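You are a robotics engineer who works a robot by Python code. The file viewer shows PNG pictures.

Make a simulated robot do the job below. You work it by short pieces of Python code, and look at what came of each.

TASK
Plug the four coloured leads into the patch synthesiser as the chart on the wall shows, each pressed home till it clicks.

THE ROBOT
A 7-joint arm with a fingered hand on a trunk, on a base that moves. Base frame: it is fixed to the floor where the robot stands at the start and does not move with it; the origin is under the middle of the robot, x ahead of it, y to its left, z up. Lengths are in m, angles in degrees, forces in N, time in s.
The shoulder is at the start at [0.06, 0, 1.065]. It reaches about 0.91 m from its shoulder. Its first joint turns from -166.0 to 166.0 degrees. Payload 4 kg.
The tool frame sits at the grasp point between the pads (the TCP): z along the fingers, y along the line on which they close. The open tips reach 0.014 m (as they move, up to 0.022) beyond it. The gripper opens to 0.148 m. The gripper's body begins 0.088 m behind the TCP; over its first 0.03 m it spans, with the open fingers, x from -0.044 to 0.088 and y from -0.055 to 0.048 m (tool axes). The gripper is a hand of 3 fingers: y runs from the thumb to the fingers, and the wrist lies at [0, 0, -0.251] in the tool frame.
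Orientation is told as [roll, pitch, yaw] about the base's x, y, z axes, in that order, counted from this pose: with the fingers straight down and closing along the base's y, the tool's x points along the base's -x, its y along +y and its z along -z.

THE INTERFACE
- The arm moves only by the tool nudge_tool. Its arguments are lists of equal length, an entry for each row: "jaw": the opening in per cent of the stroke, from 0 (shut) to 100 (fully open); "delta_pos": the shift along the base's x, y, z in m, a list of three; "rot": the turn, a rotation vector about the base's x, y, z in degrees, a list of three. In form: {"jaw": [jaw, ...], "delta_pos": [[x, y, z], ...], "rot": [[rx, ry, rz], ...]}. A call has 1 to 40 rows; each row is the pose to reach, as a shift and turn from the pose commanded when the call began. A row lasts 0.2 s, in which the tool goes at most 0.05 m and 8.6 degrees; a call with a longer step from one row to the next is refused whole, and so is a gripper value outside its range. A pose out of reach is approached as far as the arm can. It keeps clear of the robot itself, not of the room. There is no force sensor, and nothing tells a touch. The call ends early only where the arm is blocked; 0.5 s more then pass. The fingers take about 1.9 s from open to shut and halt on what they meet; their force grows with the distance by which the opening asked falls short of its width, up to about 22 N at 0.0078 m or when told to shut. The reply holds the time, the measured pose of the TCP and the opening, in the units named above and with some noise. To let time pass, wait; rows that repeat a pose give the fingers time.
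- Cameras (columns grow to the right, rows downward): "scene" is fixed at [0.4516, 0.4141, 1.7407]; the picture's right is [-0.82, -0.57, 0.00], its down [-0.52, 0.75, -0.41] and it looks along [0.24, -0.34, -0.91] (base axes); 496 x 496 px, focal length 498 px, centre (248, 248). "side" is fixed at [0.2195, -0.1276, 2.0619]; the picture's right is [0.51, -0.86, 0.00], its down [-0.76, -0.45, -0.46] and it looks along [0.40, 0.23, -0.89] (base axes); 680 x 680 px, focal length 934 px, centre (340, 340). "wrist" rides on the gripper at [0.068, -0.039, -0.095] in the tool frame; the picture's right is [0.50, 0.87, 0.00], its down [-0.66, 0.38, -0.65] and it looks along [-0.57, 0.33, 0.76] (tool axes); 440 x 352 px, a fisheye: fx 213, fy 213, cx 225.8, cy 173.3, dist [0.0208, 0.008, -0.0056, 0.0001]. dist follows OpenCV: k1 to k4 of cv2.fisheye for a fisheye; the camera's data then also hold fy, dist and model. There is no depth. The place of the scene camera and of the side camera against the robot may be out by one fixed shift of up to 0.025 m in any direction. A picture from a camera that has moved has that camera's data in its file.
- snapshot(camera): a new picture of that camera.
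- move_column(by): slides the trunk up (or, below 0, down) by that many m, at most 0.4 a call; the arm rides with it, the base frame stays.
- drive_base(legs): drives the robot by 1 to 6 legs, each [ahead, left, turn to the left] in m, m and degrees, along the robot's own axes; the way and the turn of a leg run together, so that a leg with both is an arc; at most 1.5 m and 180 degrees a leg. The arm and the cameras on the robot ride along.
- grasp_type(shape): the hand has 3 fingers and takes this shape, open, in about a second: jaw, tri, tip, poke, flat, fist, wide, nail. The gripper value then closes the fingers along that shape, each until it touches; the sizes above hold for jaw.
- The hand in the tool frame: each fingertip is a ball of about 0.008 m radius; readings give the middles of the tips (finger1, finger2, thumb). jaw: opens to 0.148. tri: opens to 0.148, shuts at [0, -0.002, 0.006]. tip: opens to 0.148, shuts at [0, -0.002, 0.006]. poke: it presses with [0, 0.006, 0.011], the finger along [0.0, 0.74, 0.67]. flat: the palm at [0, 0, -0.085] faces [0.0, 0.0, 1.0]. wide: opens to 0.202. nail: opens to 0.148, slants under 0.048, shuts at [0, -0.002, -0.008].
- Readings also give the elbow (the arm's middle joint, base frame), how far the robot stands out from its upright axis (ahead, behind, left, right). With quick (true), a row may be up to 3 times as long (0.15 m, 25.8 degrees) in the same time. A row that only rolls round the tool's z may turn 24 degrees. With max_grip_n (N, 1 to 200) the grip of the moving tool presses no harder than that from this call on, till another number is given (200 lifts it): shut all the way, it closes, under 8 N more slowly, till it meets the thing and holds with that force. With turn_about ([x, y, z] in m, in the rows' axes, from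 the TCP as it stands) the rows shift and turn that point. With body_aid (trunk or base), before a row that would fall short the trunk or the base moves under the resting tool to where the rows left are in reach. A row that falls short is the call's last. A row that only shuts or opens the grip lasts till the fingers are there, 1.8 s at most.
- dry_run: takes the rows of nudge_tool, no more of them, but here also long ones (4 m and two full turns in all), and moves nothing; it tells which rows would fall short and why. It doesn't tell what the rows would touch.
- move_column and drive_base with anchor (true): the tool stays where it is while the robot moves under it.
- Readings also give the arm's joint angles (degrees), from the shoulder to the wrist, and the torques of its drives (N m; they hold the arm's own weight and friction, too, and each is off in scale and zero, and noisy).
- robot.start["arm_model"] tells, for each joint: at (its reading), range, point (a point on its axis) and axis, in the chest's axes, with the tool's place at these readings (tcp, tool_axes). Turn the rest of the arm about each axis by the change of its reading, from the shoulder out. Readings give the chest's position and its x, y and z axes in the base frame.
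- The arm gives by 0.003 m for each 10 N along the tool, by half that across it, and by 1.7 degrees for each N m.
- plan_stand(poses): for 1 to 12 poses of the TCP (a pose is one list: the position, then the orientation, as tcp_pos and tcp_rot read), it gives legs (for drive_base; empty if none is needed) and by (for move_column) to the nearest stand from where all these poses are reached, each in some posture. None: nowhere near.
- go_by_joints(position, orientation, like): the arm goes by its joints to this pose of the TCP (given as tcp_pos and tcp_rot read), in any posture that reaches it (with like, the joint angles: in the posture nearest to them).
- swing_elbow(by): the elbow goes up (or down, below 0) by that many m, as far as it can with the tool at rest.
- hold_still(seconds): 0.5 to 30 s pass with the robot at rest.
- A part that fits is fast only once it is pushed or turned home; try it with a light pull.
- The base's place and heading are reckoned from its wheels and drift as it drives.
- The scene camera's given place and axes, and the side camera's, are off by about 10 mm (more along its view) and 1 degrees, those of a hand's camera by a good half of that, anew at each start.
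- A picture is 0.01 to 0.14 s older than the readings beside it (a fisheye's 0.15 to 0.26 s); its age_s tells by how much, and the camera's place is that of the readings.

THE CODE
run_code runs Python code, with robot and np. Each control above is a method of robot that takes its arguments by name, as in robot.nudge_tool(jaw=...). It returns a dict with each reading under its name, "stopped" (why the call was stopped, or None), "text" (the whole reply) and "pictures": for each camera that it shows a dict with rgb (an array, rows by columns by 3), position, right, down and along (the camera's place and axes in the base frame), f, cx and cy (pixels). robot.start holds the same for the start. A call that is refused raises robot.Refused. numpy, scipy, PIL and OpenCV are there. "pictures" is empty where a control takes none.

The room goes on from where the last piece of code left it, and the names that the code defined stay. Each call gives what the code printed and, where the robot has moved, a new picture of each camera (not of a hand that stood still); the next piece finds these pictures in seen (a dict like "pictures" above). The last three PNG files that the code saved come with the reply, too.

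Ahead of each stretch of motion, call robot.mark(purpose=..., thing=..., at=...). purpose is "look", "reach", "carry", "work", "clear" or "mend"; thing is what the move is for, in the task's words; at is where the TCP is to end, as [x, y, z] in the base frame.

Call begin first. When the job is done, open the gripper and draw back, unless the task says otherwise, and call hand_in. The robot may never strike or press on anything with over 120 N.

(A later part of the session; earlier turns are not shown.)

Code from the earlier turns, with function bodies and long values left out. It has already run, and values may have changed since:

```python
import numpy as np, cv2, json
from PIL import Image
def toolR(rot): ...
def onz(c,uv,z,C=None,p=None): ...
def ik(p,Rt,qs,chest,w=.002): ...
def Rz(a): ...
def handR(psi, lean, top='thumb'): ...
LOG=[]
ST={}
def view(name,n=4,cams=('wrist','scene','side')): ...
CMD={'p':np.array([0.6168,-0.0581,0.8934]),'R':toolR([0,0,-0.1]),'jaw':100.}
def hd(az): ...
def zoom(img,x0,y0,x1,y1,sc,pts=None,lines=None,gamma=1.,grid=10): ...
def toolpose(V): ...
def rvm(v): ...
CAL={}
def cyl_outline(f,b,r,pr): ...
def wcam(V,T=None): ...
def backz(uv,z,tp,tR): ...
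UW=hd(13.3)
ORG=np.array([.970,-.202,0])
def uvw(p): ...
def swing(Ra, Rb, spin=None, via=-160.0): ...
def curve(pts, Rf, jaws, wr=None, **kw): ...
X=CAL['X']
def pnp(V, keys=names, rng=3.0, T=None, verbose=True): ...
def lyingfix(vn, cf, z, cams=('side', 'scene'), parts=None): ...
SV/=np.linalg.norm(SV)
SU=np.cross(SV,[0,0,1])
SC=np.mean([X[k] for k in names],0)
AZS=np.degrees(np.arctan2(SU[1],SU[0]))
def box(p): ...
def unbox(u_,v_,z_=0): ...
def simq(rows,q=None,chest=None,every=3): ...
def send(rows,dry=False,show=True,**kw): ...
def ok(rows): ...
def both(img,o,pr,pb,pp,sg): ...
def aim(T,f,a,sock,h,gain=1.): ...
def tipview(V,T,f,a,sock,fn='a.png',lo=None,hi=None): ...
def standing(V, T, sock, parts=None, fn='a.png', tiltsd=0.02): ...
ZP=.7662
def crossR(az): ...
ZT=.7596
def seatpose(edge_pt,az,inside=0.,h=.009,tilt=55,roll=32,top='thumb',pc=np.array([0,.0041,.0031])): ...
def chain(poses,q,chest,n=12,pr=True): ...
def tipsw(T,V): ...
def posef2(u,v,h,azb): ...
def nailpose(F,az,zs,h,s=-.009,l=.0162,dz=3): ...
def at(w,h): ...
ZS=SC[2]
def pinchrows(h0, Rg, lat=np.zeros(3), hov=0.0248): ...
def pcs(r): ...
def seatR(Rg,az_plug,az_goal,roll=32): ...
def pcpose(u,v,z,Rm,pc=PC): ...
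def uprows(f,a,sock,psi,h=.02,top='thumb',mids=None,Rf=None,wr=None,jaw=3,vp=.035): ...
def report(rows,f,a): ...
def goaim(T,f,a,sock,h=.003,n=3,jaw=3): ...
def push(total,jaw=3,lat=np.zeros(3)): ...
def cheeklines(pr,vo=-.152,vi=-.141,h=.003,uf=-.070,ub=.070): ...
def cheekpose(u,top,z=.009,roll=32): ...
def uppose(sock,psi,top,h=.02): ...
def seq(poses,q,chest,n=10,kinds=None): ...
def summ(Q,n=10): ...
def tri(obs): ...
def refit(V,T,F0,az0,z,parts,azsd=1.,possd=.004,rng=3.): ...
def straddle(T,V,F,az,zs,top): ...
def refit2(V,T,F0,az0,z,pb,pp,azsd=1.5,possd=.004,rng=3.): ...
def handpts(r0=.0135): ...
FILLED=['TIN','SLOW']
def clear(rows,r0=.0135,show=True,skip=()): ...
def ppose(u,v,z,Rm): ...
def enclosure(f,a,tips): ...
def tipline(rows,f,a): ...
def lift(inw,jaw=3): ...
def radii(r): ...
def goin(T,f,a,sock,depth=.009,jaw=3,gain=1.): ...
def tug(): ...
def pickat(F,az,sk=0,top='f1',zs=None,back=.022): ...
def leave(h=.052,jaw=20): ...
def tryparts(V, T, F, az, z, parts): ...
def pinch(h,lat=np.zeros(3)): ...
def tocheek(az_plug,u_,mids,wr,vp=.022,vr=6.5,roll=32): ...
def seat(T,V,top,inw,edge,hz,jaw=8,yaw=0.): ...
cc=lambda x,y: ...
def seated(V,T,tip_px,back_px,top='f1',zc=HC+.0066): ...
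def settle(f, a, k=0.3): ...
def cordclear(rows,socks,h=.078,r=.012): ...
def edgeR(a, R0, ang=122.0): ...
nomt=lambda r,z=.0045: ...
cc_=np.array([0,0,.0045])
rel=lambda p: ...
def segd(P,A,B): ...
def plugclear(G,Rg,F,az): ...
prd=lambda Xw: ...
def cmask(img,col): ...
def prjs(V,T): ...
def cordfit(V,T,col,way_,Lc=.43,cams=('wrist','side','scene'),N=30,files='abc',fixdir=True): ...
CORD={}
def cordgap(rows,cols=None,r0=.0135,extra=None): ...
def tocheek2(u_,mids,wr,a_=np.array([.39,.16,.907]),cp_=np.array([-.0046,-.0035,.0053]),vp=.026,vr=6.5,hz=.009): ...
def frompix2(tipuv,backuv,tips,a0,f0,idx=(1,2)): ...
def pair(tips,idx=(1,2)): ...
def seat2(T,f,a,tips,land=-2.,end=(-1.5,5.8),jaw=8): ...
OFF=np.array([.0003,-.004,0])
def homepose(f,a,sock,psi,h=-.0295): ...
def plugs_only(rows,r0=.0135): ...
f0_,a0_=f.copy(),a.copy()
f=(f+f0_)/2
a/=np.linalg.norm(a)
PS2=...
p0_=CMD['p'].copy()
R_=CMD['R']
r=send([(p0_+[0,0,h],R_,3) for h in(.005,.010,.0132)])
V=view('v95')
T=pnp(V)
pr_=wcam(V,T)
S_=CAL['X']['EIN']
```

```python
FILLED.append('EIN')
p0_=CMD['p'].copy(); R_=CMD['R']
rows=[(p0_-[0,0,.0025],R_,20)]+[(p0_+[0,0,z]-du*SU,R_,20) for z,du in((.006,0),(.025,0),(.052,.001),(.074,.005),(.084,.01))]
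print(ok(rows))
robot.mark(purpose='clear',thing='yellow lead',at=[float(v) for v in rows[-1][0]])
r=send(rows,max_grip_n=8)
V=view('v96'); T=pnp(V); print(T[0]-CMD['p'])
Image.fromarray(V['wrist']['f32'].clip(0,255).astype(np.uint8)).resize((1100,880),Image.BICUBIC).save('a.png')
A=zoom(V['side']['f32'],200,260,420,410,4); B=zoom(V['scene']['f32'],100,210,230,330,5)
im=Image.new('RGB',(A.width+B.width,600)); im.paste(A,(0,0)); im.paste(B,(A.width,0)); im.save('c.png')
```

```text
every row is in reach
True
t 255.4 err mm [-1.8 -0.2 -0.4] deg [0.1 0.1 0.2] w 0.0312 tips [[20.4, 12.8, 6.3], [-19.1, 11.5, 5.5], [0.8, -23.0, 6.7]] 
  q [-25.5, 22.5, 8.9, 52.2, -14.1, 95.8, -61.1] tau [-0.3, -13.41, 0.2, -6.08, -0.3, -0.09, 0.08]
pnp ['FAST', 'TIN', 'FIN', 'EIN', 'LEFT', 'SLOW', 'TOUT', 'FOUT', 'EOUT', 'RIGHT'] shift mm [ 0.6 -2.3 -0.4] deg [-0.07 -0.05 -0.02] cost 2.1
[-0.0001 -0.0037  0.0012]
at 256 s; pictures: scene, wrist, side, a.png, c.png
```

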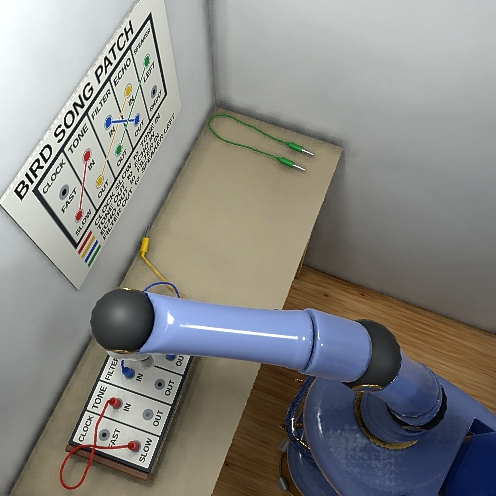

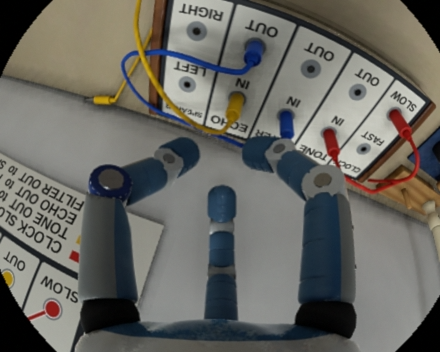

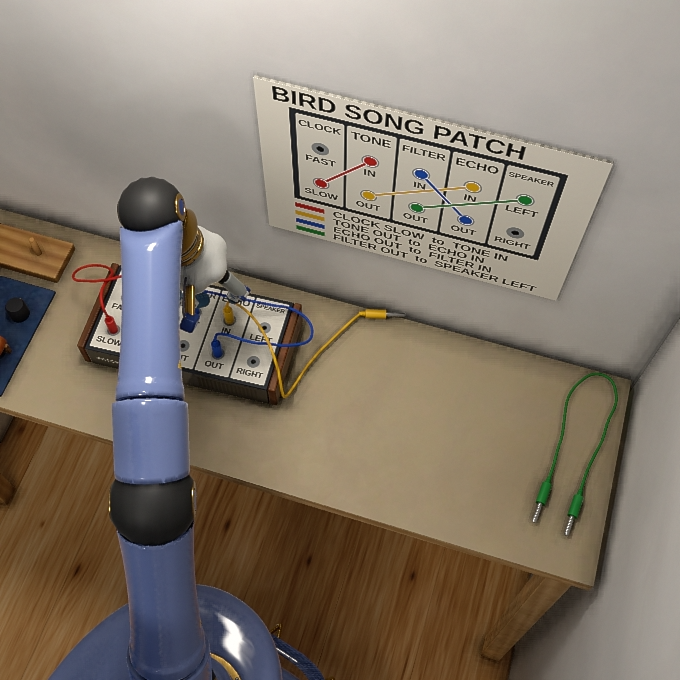

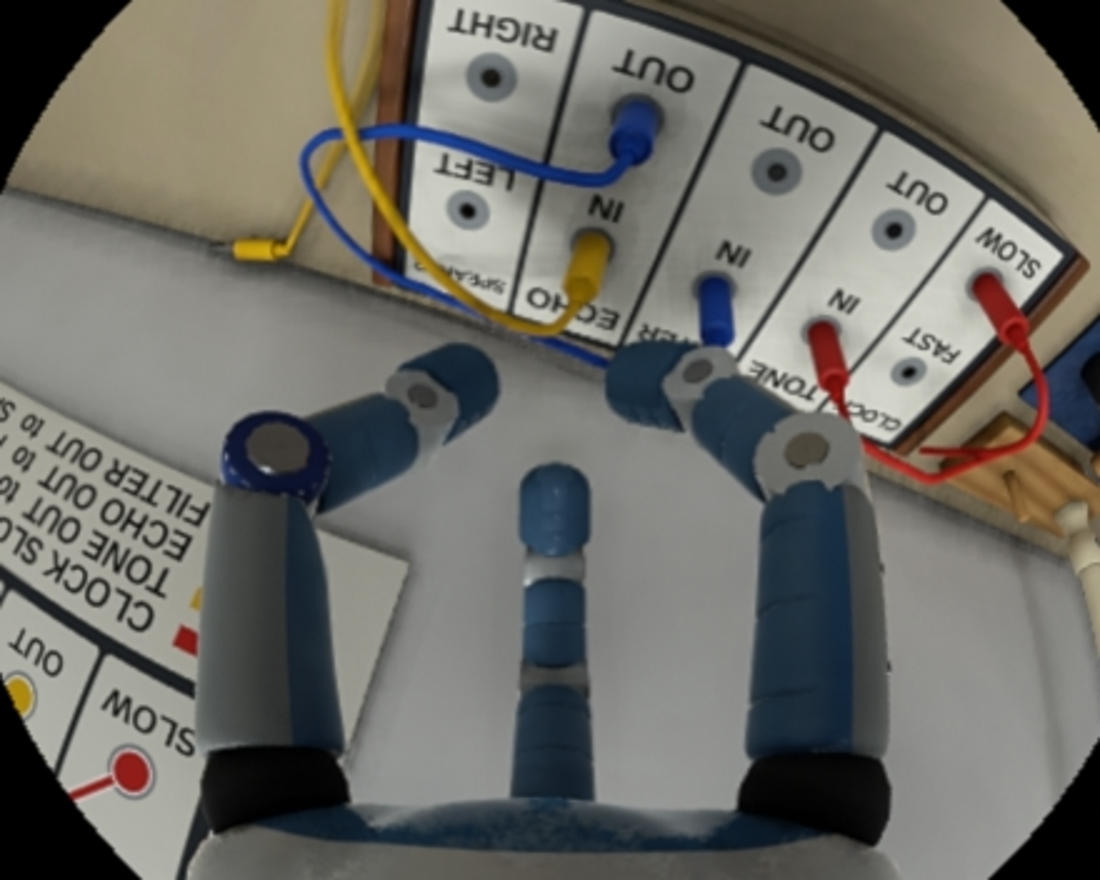

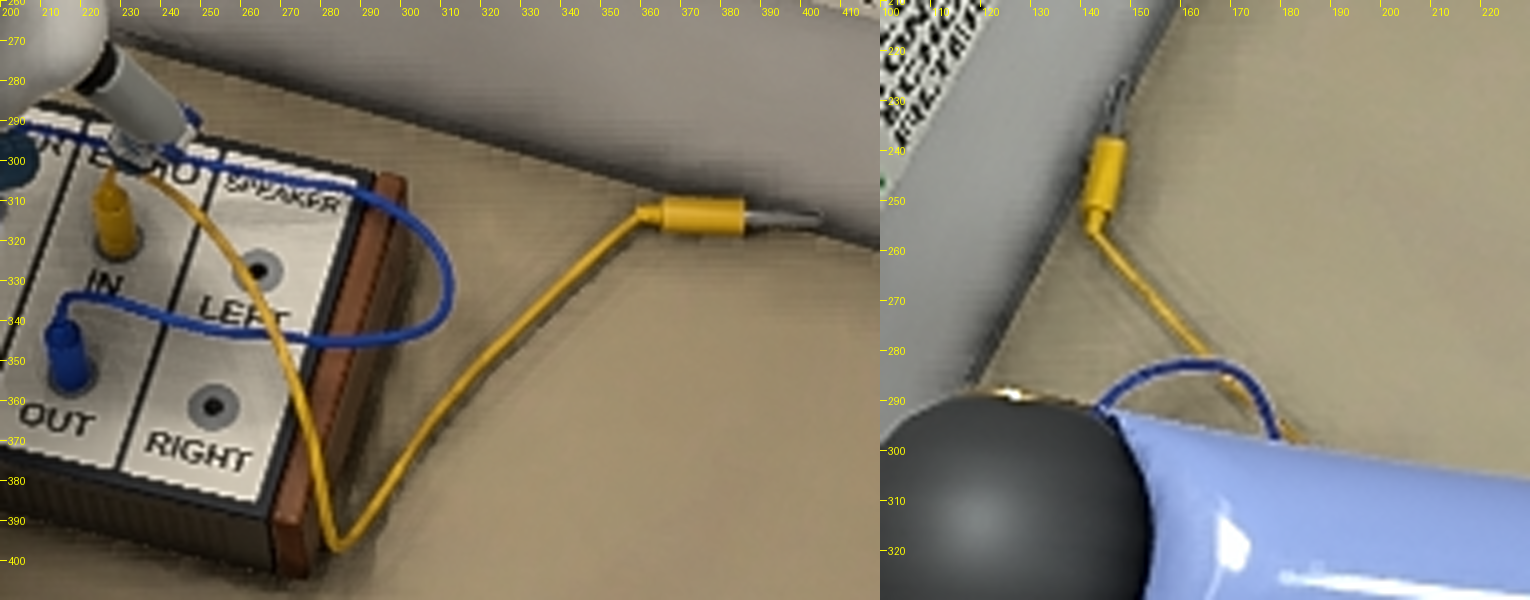

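```python
Fy,azy,ims=lyingfix('v96',('side',np.array([386.,314.3]),np.array([365.5,313.7])),ZP)
print(box(Fy),azy-AZS,'tip',uvw(Fy+.0295*hd(azy)),'back',uvw(Fy-.032*hd(azy)))
onS=lambda p,z:onz('side',np.array(p,float),ZS+z,CAL['C'])
wp=[X['EIN']+[0,0,.04]]+[onS(p,z) for p,z in [((232,303),.065),((248,312),.075),((265,338),.07),((277,370),.05),((284,397),0),((295,385),-.035),((315,355),-.045),((340,330),-.048)]]+[Fy-.04*hd(azy)]
print(np.linalg.norm(np.diff(wp,axis=0),axis=1).sum())
CORD['yellow']=cordfit(V,T,'yellow',wp,Lc=.41,files='ab_')
wp=[X['EOUT']+[0,0,.04]]+[onS(p,z) for p,z in [((219,334),.06),((245,341),.065),((280,345),.06),((305,342),.05),((312,328),.045),((295,310),.05),((260,302),.06),((220,295),.065),((196,290),.06)]]+[X['FIN']+[0,0,.04]]
CORD['blue']=cordfit(V,T,'blue',wp,Lc=.41,files='cd_')
ia=[Image.open(x+'.png') for x in 'abcd']
im=Image.new('RGB',(1500,1200)); 
for k,i in enumerate(ia): im.paste(i,((k%2)*750,(k//2)*600))
im.save('e.png')
im=Image.new('RGB',(sum(i.width for i in ims),max(i.height for i in ims))); im.paste(ims[0],(0,0)); im.paste(ims[1],(ims[0].width,0)); im.save('f.png')
```

```text
front [0.8809 0.1666 0.7662] [-0.002   0.3792  0.7662] az -62.2 cost 22.7
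[ 0.1227 -0.275  -0.0479] -78.93717948551605 tip [0.0054 0.3507 0.7662] back [-0.01    0.4102  0.7662]
0.4263499640123829
[29, -54, 40] [24, -65, 64] [15, -90, 69] [-1, -113, 65] [-20, -131, 57] [-40, -146, 45] [-60, -156, 29] [-64, -172, 9] [-41, -178, -4] [-17, -179, -17] [0, -179, -35] [24, -186, -43] [47, -196, -52] [69, -210, -47] [92, -223, -45] [115, -236, -48]
[-29, -54, 40] [-24, -72, 59] [-29, -96, 67] [-24, -120, 57] [-15, -143, 45] [-2, -162, 30] [16, -177, 15] [41, -178, 3] [61, -162, 2] [52, -145, 19] [36, -134, 40] [28, -114, 55] [27, -85, 58] [27, -57, 54] [28, -28, 48] [29, 0, 40]
at 256 s; pictures: _.png, e.png, f.png
```

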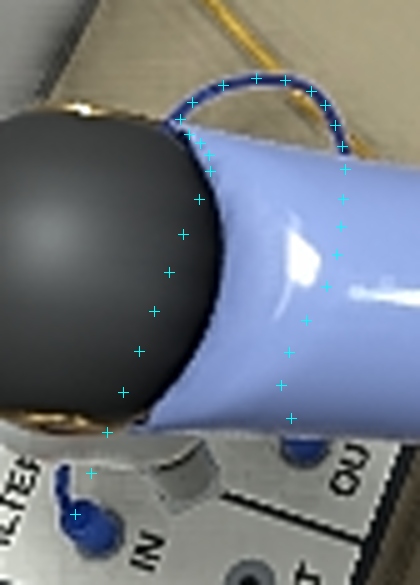

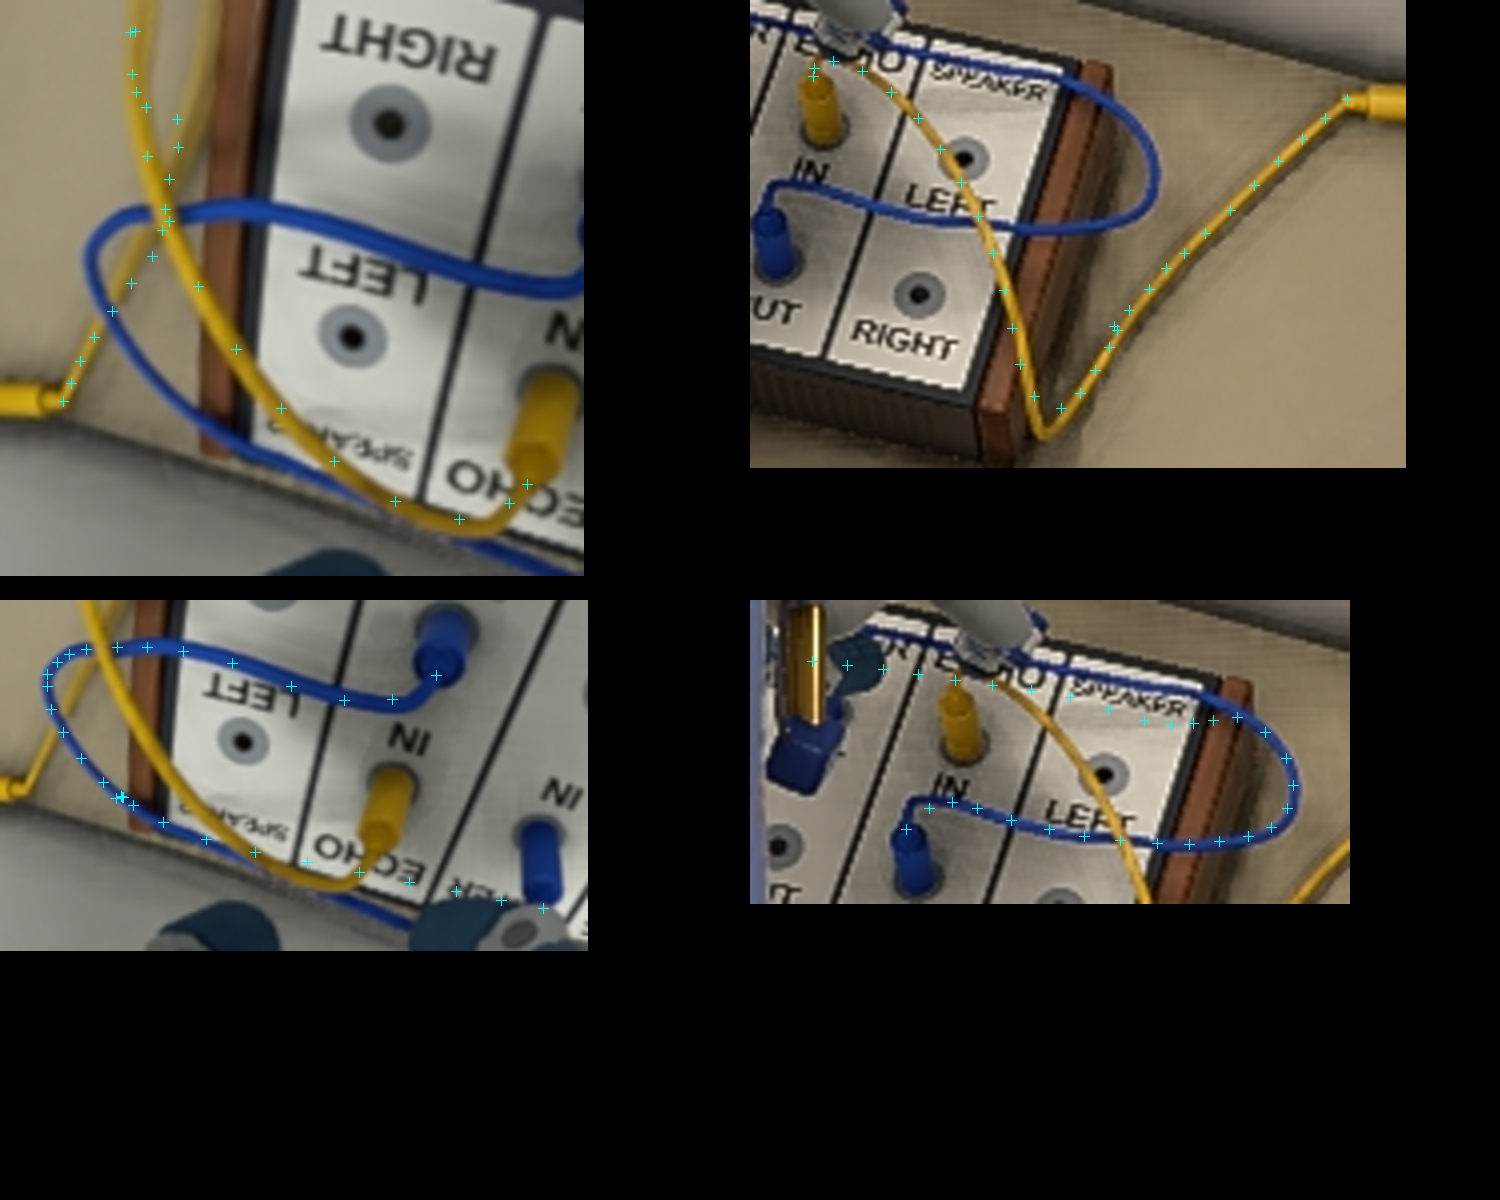

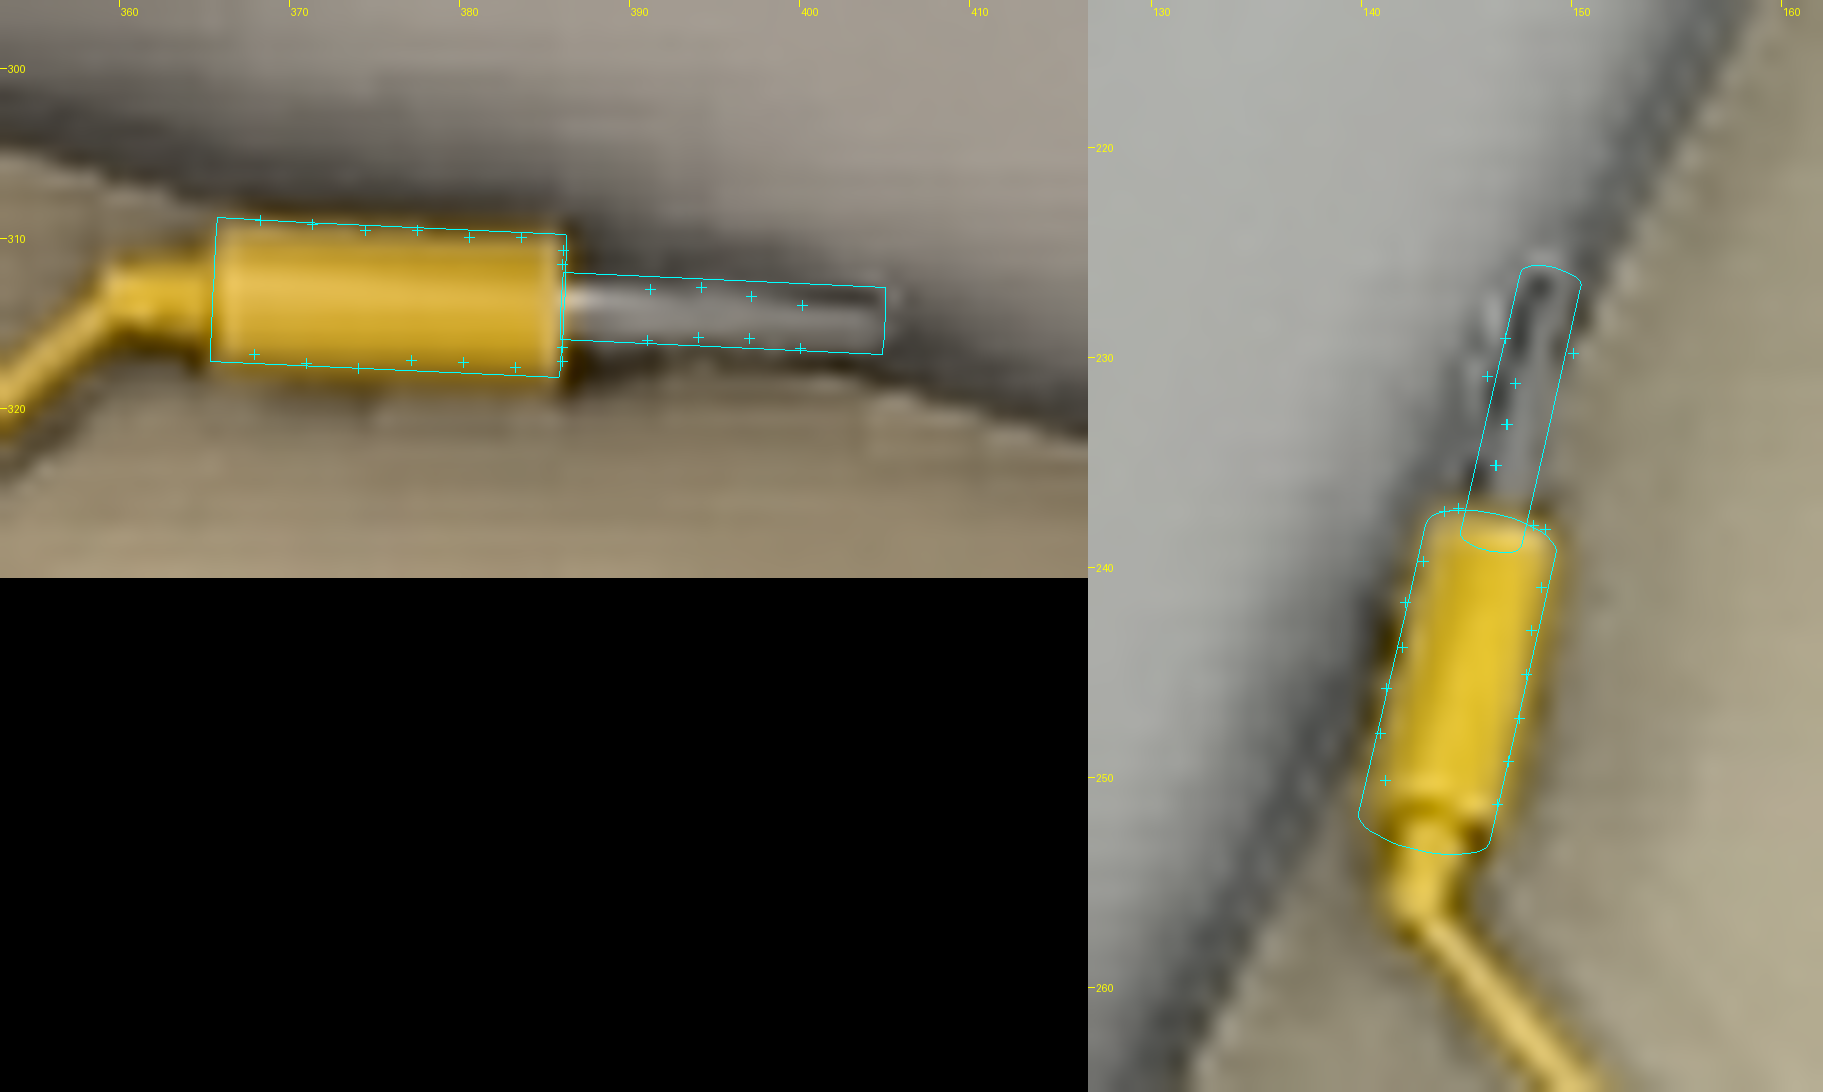

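```python
def edgeR2(a,R0,dirv,inw,ang=122.):
    # held axis along dirv; finger1 at ang in the (inward, up) plane
    w=R0@a; ax=np.cross(w,dirv); an=np.arctan2(np.linalg.norm(ax),w@dirv); R1=rvm(ax/max(np.linalg.norm(ax),1e-9)*an)@R0
    e=R1@np.array([.866,.5,0]); cur=np.degrees(np.arctan2(e[2],e@inw)); sgn=np.sign(np.cross(inw,[0,0,1])@dirv)
    return rvm(dirv*np.radians(ang-cur)*sgn)@R1
for e in LOG:
    if e.get('time_s') in(139.8,146.0): Rm=toolR(e['tcp_rot']); print(e['time_s'],box(SC+Rm[:,2]).round(2),box(SC-Rm[:,1]).round(2),e['joint angles'],e['chest position'])
aN=np.array([.447,.27,.853]); aN/=np.linalg.norm(aN); cpN=np.array([-.008,-.0045,.006])
Gc,Rc=pickat(unbox(.108,-.232,0)*[1,1,0]+[0,0,ZP]+.0245*hd(AZS+5),AZS+5)
Gp,Rp_=pickat(unbox(.08,-.263,0)*[1,1,0]+[0,0,ZP],AZS+8)
Rf_=edgeR2(aN,Rz(82)@Rp_,SV,SU); pf=unbox(-.068,.068,.0066)-Rf_@cc_
up=uppose('TOUT',180,'f1',.03)
qn=np.array(ST['r']['joint angles'],float); ch=np.array(ST['r']['chest position'])
for dz in(0,-.04,-.09):
    q,e=ik(CMD['p']+[0,0,0],CMD['R'],qn,ch+[0,0,dz])
    Q,w=seq([(CMD['p'],CMD['R']),(Gc,Rc),(Gp,Rp_),(pf,Rf_),up],q,ch+[0,0,dz],kinds=[(-130,-160),None,None,(75,-160)])
    print(dz,round(w,2),summ(Q)); print(Q[::10].round(0))
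clear([(Gc-OFF,Rc,0),(Gp-OFF,Rp_,0),(pf-OFF,Rf_,0)]); cordgap([(Gc-OFF,Rc,0),(Gp-OFF,Rp_,0),(pf-OFF,Rf_,0)])
for v_ in(.04,.055,.068,.08): print(v_,plugs_only([(pf-OFF+(v_-.068)*SV,Rf_,0)]))
P,lab=handpts(); W=pf+P[:,:3]@Rf_.T; print([(str(l),(box(w)*1000).round(0).tolist()) for l,w in zip(lab,W)][12:36:2],box(W[-1]))
```

```text
139.8 [ 0.12 -0.81 -0.58] [ 0.09 -0.57  0.82] [-41.9, 27.1, 7.2, 90.4, -51.8, 92.0, -53.9] [0.195, 0.1336, 0.8077]
146.0 [ 0.2  -0.78 -0.6 ] [-0.5  -0.61  0.62] [-45.7, 19.0, 5.0, 103.3, -50.9, 85.1, -13.4] [0.1949, 0.1336, 0.8077]
0 0.0 margin 19 maxstep 31 min|j6| 15
[[-26.  23.   9.  52. -14.  96. -61.]
 [ 15.  15.  16. 108.  71.  15. -26.]
 [ 23.  10.  15. 115.  76.  26. -38.]
 [ 14.   5.  28. 120.  72.  63. -92.]
 [ 75. -26.  96.  79.  15.  74. -94.]]
-0.04 0.0 margin 8 maxstep 26 min|j6| 21
[[-27.  29.   8.  34. -16. 107. -63.]
 [  3.  12.   3. 104.  58.  21. -10.]
 [ 11.   7.   2. 111.  67.  30. -25.]
 [  1.   1.  14. 115.  70.  67. -85.]
 [ -7.  16.  56.  70. -34.  87. -63.]]
-0.09 0.17 margin 0 maxstep 27 min|j6| 29
[[-34.  33. -14.  17.  -1. 115. -69.]
 [-21.  10. -25.  98.  53.  29.  -0.]
 [-16.   5. -27. 105.  58.  36. -13.]
 [-29.  -1. -15. 109.  67.  70. -76.]
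 [-35.  15.  19.  55. -25.  94. -73.]]
1:wall/f11 -4 | 2:table/th1 3 | 3:synth/th0 0
1:y/th0 2 | 2:b/cam 26 | 3:b/body 27
0.04 {'TIN': 60, 'SLOW': 63, 'EOUT': 10, 'FIN': 45, 'EIN': 58}
0.055 {'TIN': 55, 'SLOW': 49, 'EOUT': 18, 'FIN': 44, 'EIN': 66}
0.068 {'TIN': 51, 'SLOW': 37, 'EOUT': 22, 'FIN': 47, 'EIN': 73}
0.08 {'TIN': 48, 'SLOW': 27, 'EOUT': 27, 'FIN': 51, 'EIN': 79}
[('f20', [-55.0, 63.0, 9.0]), ('f20', [-48.0, 55.0, 12.0]), ('f21', [-41.0, 48.0, 16.0]), ('f21', [-38.0, 33.0, 24.0]), ('f22', [-35.0, 18.0, 31.0]), ('f22', [-46.0, 1.0, 40.0]), ('th0', [-75.0, 63.0, -4.0]), ('th0', [-82.0, 55.0, -8.0]), ('th1', [-88.0, 47.0, -13.0]), ('th1', [-96.0, 32.0, -12.0]), ('th2', [-104.0, 17.0, -12.0]), ('th2', [-107.0, -0.0, 3.0])] [-0.1839 -0.0027  0.0475]
at 256 s; pictures: none, as the robot has not moved
```

```python
OFF=np.array([.0005,-.004,0.])
def cordpose(pt,azb,tilt,hgt,r_):
    Rm=handR(AZS+azb,-tilt,'f1'); mid=Rm@(np.array([-.866,-.5,0])*r_/2+[0,0,.006]); g=np.array(pt,float).copy(); g[2]=ZT+hgt
    return g-mid-OFF,Rm
print('relief end',box(Fy-.0415*hd(azy)),[box(onz('side',np.array(p),ZT+z,CAL['C'])).round(4) for p,z in(((359.5,313.3),.0066),((350,321.3),.005),((340,330.),.004))])
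pc_=unbox(.102,-.2295,0)
for azb in(-20,-10,0):
    for tilt in(50,):
        po=cordpose(pc_,azb,tilt,.0085,.0192); ps=cordpose(pc_,azb,tilt,.0075,.0085)
        P,lab=handpts(.0192); W=po[0]+OFF+P[:,:3]@po[1].T
        d=segd(W,Fy,Fy-.032*hd(azy))-P[:,3]-.0066
        print(azb,tilt,'plug',lab[d.argmin()],round(d.min()*1000,1),'wall',round((-(W-ORG)@UW-P[:,3]+.008).min()*1000,1),'table',round((W[:,2]-ZT-P[:,3]).min()*1000,1))
        B=np.c_[(W-SC)@SU,(W-SC)@SV,W[:,2]-ZS]; q=np.maximum(np.array([-.068,-.15,-.06])-B,B-np.array([.078,.14,.002])); d=np.linalg.norm(np.maximum(q,0),axis=1)-P[:,3]; print('   synth',lab[d.argmin()],round(d.min()*1000,1))
        clear([(*ps,0)],.0085)
ph,Rh=cordpose(pc_-.008*SU,-8,50,.026,.0192)
pts=[unbox(.01,-.11,.125)-OFF,unbox(.035,-.21,.095)-OFF,ph+[0,0,.04]-.022*SU-.02*SV,ph]
rows=curve(pts,swing(CMD['R'],Rh,spin=-140,via=-160),[20,18,15,15],wr=[.22,.68,.97,1],vp=.028)
print(len(rows)); clear(rows,.02); cordgap(rows,r0=.02); simq(rows,every=2); print(ok(rows))
```

```text
relief end [ 0.1147 -0.2343 -0.0479] [array([ 0.1138, -0.2345, -0.0479]), array([ 0.0972, -0.2233, -0.0495]), array([ 0.0791, -0.2118, -0.0505])]
-20 50 plug f20 8.1 wall 5.6 table 1.1
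   synth th2 10.5
1:table/th1 -1
-10 50 plug f20 5.6 wall 5.0 table 1.1
   synth th2 16.2
1:table/th1 -1
0 50 plug f20 2.9 wall 4.9 table 1.1
   synth th2 23.3
1:table/th1 -1
25
1:EIN/f10 59 | 2:EIN/f10 61 | 3:EIN/f10 65 | 4:EIN/f10 69 | 5:EIN/f10 73 | 6:EIN/f10 77 | 7:EIN/f11 79 | 8:EIN/f11 82 | 9:EIN/f11 86 | 10:wall/f21 87 | 11:wall/f21 87 | 12:wall/f21 87 | 13:wall/f11 82 | 14:wall/f11 76 | 15:wall/f11 70 | 16:wall/f11 64 | 17:wall/f11 58 | 18:wall/f11 53 | 19:wall/f11 47 | 20:wall/f11 42 | 21:wall/f11 36 | 22:wall/f11 28 | 23:wall/f11 16 | 24:wall/f11 8 | 25:wall/f11 5
1:y/th0 34 | 2:y/th0 36 | 3:y/f10 39 | 4:y/f10 39 | 5:y/f10 38 | 6:y/f10 39 | 7:y/f10 40 | 8:y/f10 41 | 9:y/f10 44 | 10:y/f11 48 | 11:y/th1 52 | 12:y/th1 52 | 13:b/th1 52 | 14:b/th1 50 | 15:b/th1 49 | 16:b/th1 47 | 17:b/th1 44 | 18:b/th1 41 | 19:b/th1 36 | 20:b/th2 30 | 21:b/th2 24 | 22:b/th2 17 | 23:b/th2 4 | 24:b/th2 -5 | 25:b/th2 -8
1 [-25.  22.   8.  54. -14.  95. -59.] 0.0
3 [-24.  17.   6.  59. -14.  90. -49.] 0.0
5 [-23.  13.   4.  65. -14.  85. -38.] 0.0
7 [-23.  10.   2.  71. -14.  79. -27.] 0.0
9 [-21.   7.  -0.  76. -13.  73. -16.] 0.0
11 [-20.   5.  -2.  81. -12.  66.  -5.] 0.0
13 [-19.   3.  -4.  86. -11.  59.   6.] 0.0
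15 [-17.   2.  -6.  90.  -9.  52.  16.] 0.0
17 [-16.   2.  -7.  94.  -6.  44.  26.] 0.0
19 [-15.   2.  -8.  98.  -2.  36.  34.] 0.0
21 [-13.   3.  -9. 103.   5.  27.  40.] 0.0
23 [-11.   7.  -8. 107.  16.  17.  40.] 0.0
25 [-14.  10.  -8. 108.  16.  13.  44.] 0.0
every row is in reach
True
at 256 s; pictures: scene, wrist, side
```

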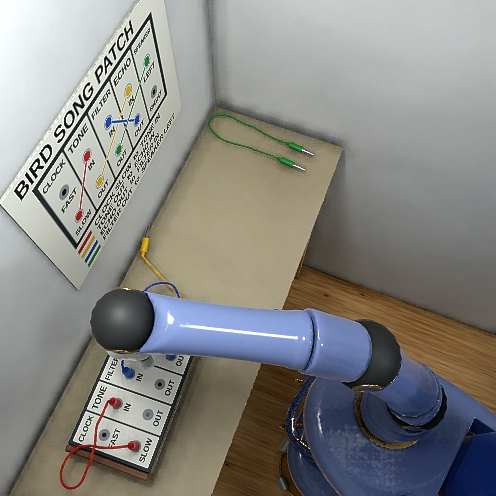

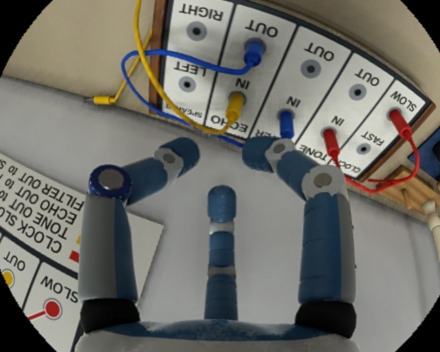

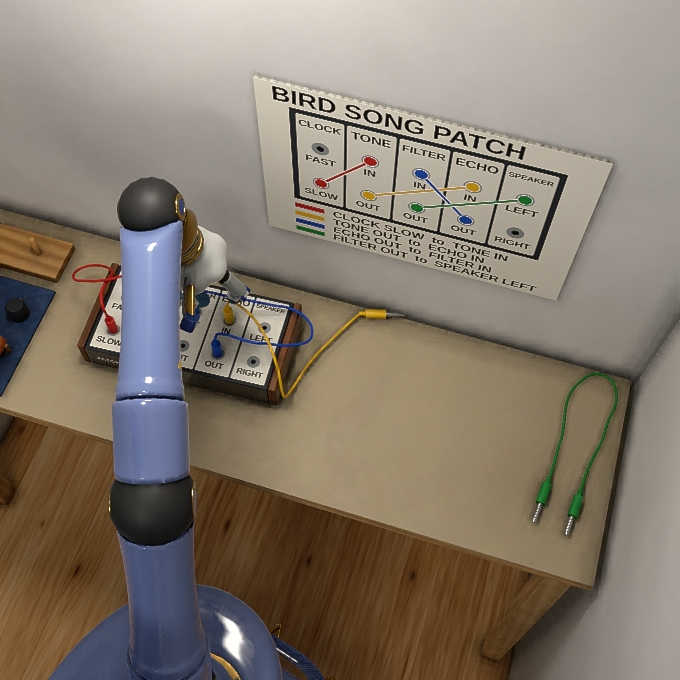

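```python
pc_=unbox(.102,-.2265,0)
ph,Rh=cordpose(pc_-.008*SU,-2,50,.026,.0192)
pts=[unbox(.01,-.11,.12)-OFF,unbox(.035,-.21,.09)-OFF,ph+[0,0,.036]-.022*SU-.02*SV,ph]
rows=curve(pts,swing(CMD['R'],Rh,spin=-140,via=-160),[20,18,15,15],wr=[.22,.68,.97,1],vp=.024)
clear(rows[-4:],.02); print(ok(rows))
robot.mark(purpose='mend',thing='yellow lead',at=[float(v) for v in cordpose(pc_,-2,50,.0075,.0085)[0]])
r=send(rows)
V=view('v97'); T=pnp(V); print(T[0]-CMD['p'])
pr_=wcam(V,T)
cl=np.array([onz('side',np.array(p),ZT+z,CAL['C']) for p,z in(((359.5,313.3),.0066),((350,321.3),.005),((340,330.),.004))])
zoom(V['wrist']['f32'],150,90,300,240,7,gamma=.8,pts=pr_(cl),lines=[cyl_outline(Fy,Fy-.032*hd(azy),.0066,pr_)]).save('a.png')
```

```text
1:wall/f11 26 | 2:wall/f11 15 | 3:wall/f11 8 | 4:wall/f11 5
every row is in reach
True
t 261.0 err mm [ 0.4 -1.7  0.4] deg [-0.3  0.1 -0.1] w 0.0217 tips [[17.0, 9.8, 6.6], [-17.4, 9.2, 6.2], [-0.4, -19.1, 5.8]] 
  q [-8.2, 10.2, -4.8, 107.4, 35.6, 15.8, 18.6] tau [0.6, -11.65, 0.18, -6.49, 0.24, -0.65, 0.03]
too few sockets []
[-0.0007 -0.002  -0.0011]
at 261 s; pictures: scene, wrist, side, a.png
```

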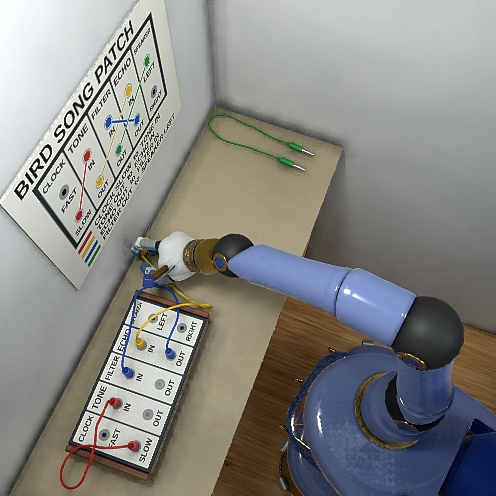

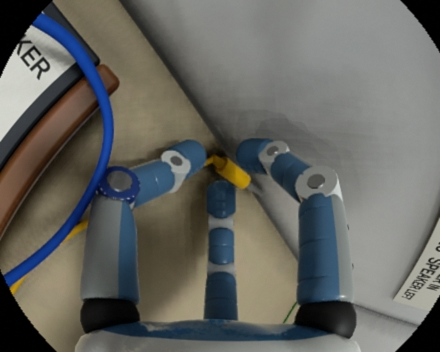

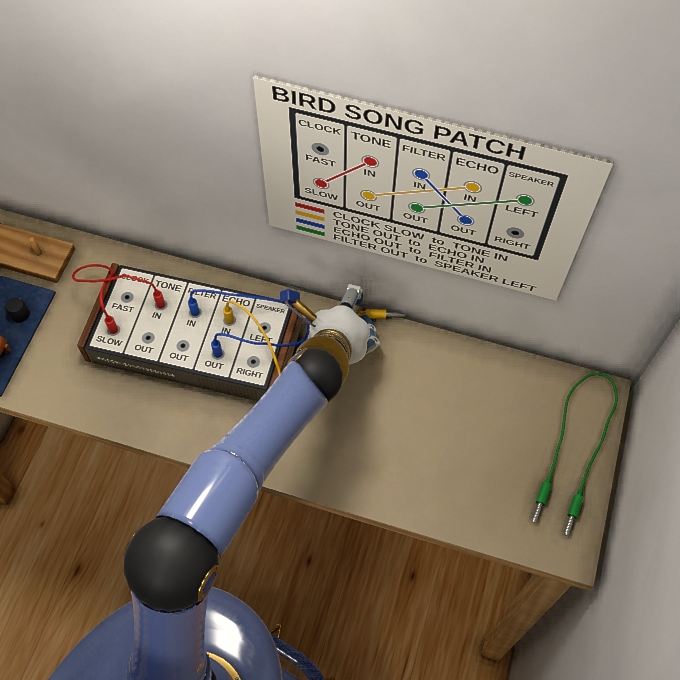

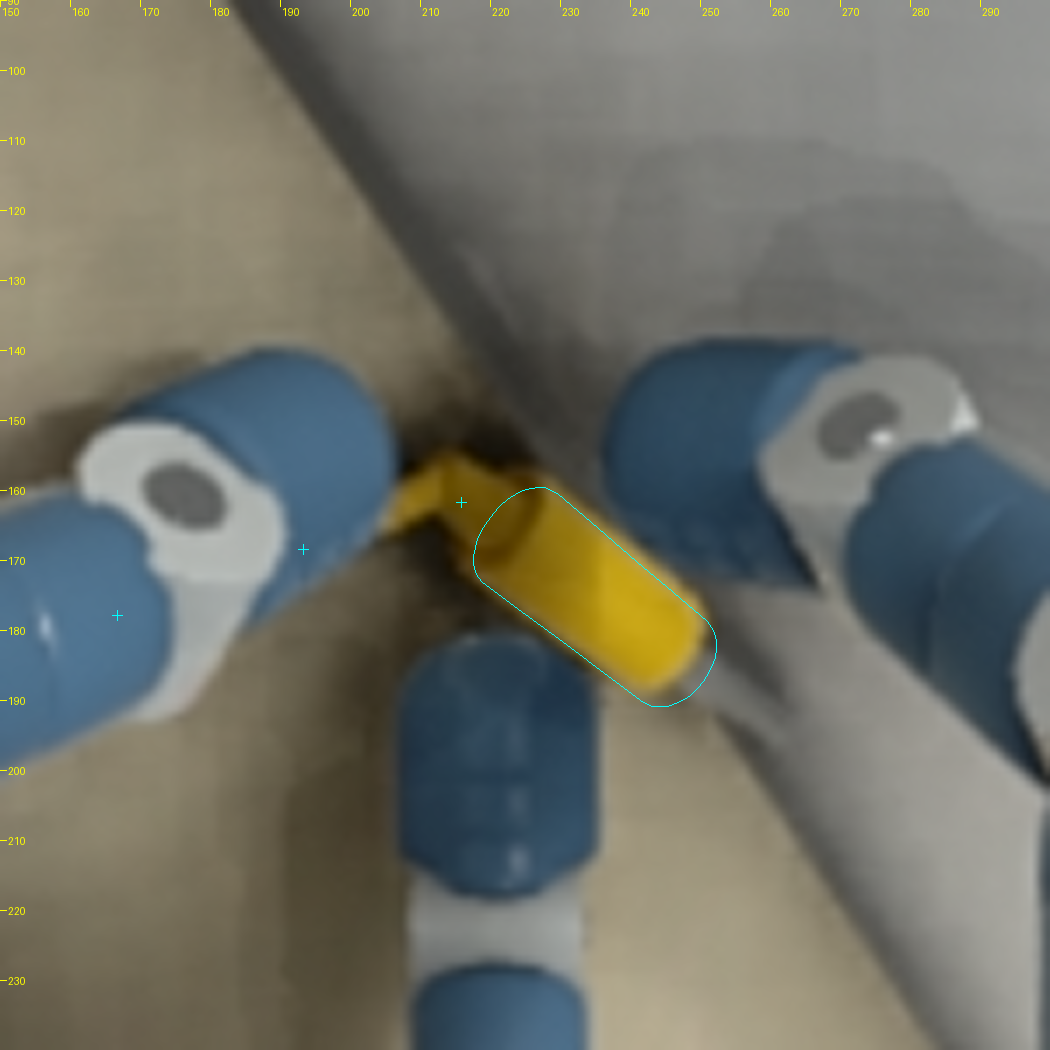

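```python
T=(CMD['p']+OFF,toolpose(V)[1])
Fn,azn,im=refit2(V,T,Fy,azy,ZP,[('side','Rb',1,-.031,-.018,4),('side','Rb',-1,-.029,-.003,8),('front',[-45,-30,-15,0,15,30,45])],None); im.save('b.png')
for z in(.003,.005,.0066): print(z,[box(backz(np.array(p),ZT+z,*T)).round(4) for p in((213.5,158.5),(206,163.))])
print([box(t).round(4) for t in tipsw(T,V)])
pr_=wcam(V,T)
zoom(V['wrist']['f32'],190,140,260,200,14,gamma=.6,pts=pr_(cl),lines=[cyl_outline(Fy,Fy-.032*hd(azy),.0066,pr_)]).save('a.png')
```

```text
refit -0.0037 0.0007 dz 0.0032 daz 2.4 cost 17.1
0.003 [array([ 0.1168, -0.2362, -0.0515]), array([ 0.1094, -0.2332, -0.0515])]
0.005 [array([ 0.1158, -0.2349, -0.0495]), array([ 0.1086, -0.2319, -0.0495])]
0.0066 [array([ 0.1151, -0.2339, -0.0479]), array([ 0.1079, -0.2309, -0.0479])]
[array([ 0.1132, -0.2272, -0.0065]), array([ 0.0929, -0.2432, -0.0292]), array([ 0.0943, -0.2102, -0.0287])]
at 261 s; pictures: b.png, a.png
```

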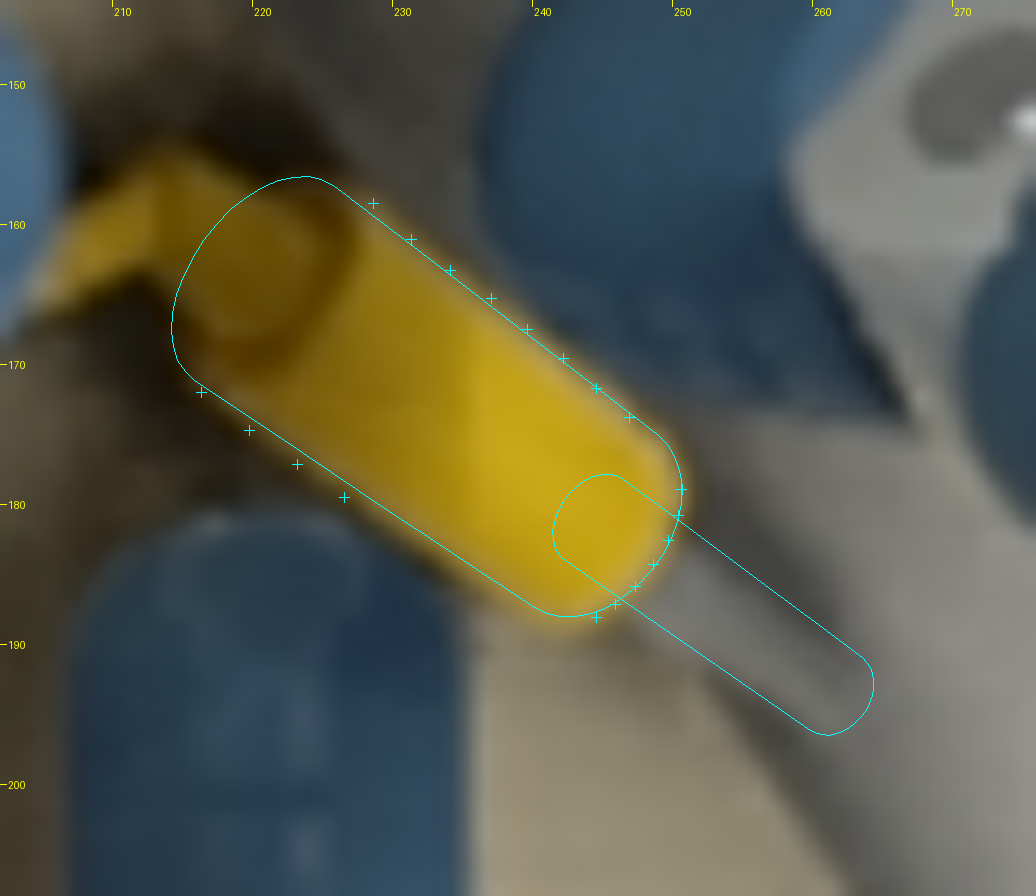

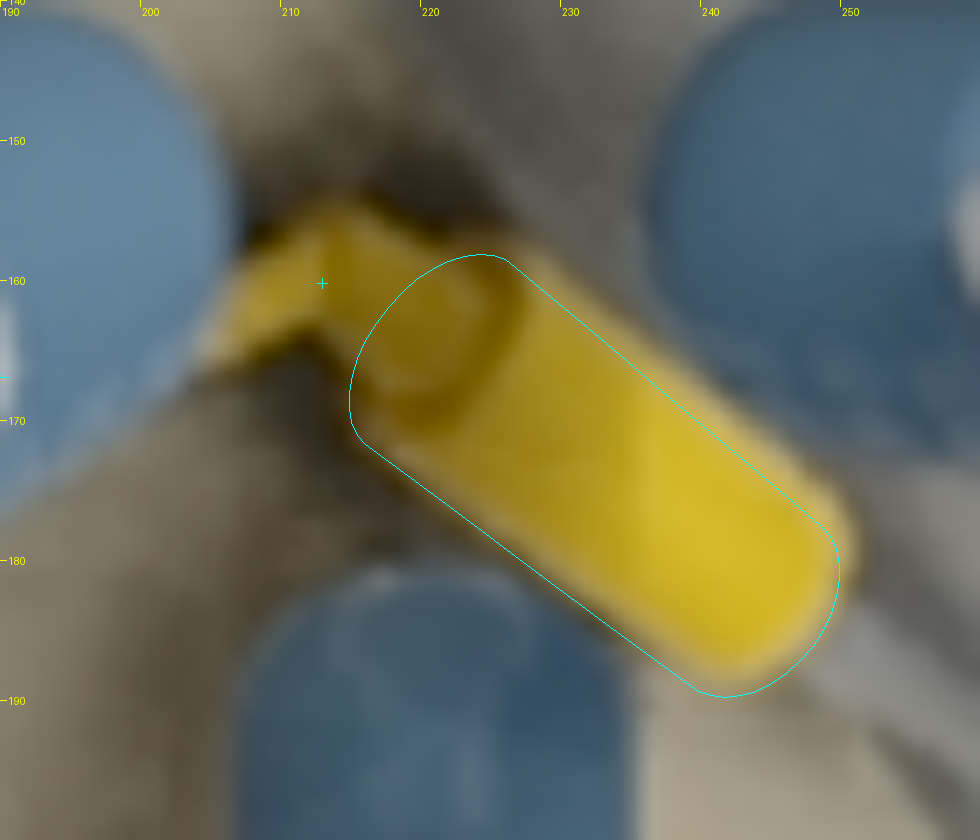

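```python
pc_=unbox(.1035,-.228,0)
rows=[(*cordpose(pc_+du*SU,-2,50,h,r_),j) for du,h,r_,j in [(-.005,.02,.0192,15),(-.001,.0125,.0192,15),(0,.009,.0192,15),(0,.0085,.0165,10),(0,.008,.013,5),(0,.0075,.010,0),(0,.0075,.009,0)]]
r=send(rows,max_grip_n=8); print(radii(r))
V=view('v98'); T=(toolpose(V)[0]+np.array([.0005,-.0025,0]),toolpose(V)[1])
print([box(t).round(4) for t in tipsw(T,V)],[round(t[2]-ZT,4) for t in tipsw(T,V)])
zoom(V['wrist']['f32'],150,110,300,260,7,gamma=.7).save('a.png')
```

```text
t 262.8 err mm [-1.  -1.8  3. ] deg [-0.2 -0.2  0.1] w 0.0 tips [[7.4, 4.7, 8.5], [-8.5, 6.6, 7.8], [0.9, -6.5, 7.5]] 
  q [-4.5, 12.5, -0.5, 108.3, 41.2, 12.6, 12.4] tau [0.46, -9.57, -0.64, -4.65, -0.04, -0.26, 0.06]
[0.0088 0.0108 0.0066]
[array([ 0.1132, -0.2273, -0.0381]), array([ 0.1041, -0.2366, -0.0475]), array([ 0.1055, -0.2206, -0.0461])] [np.float64(0.0164), np.float64(0.007), np.float64(0.0084)]
at 263 s; pictures: scene, wrist, side, a.png
```

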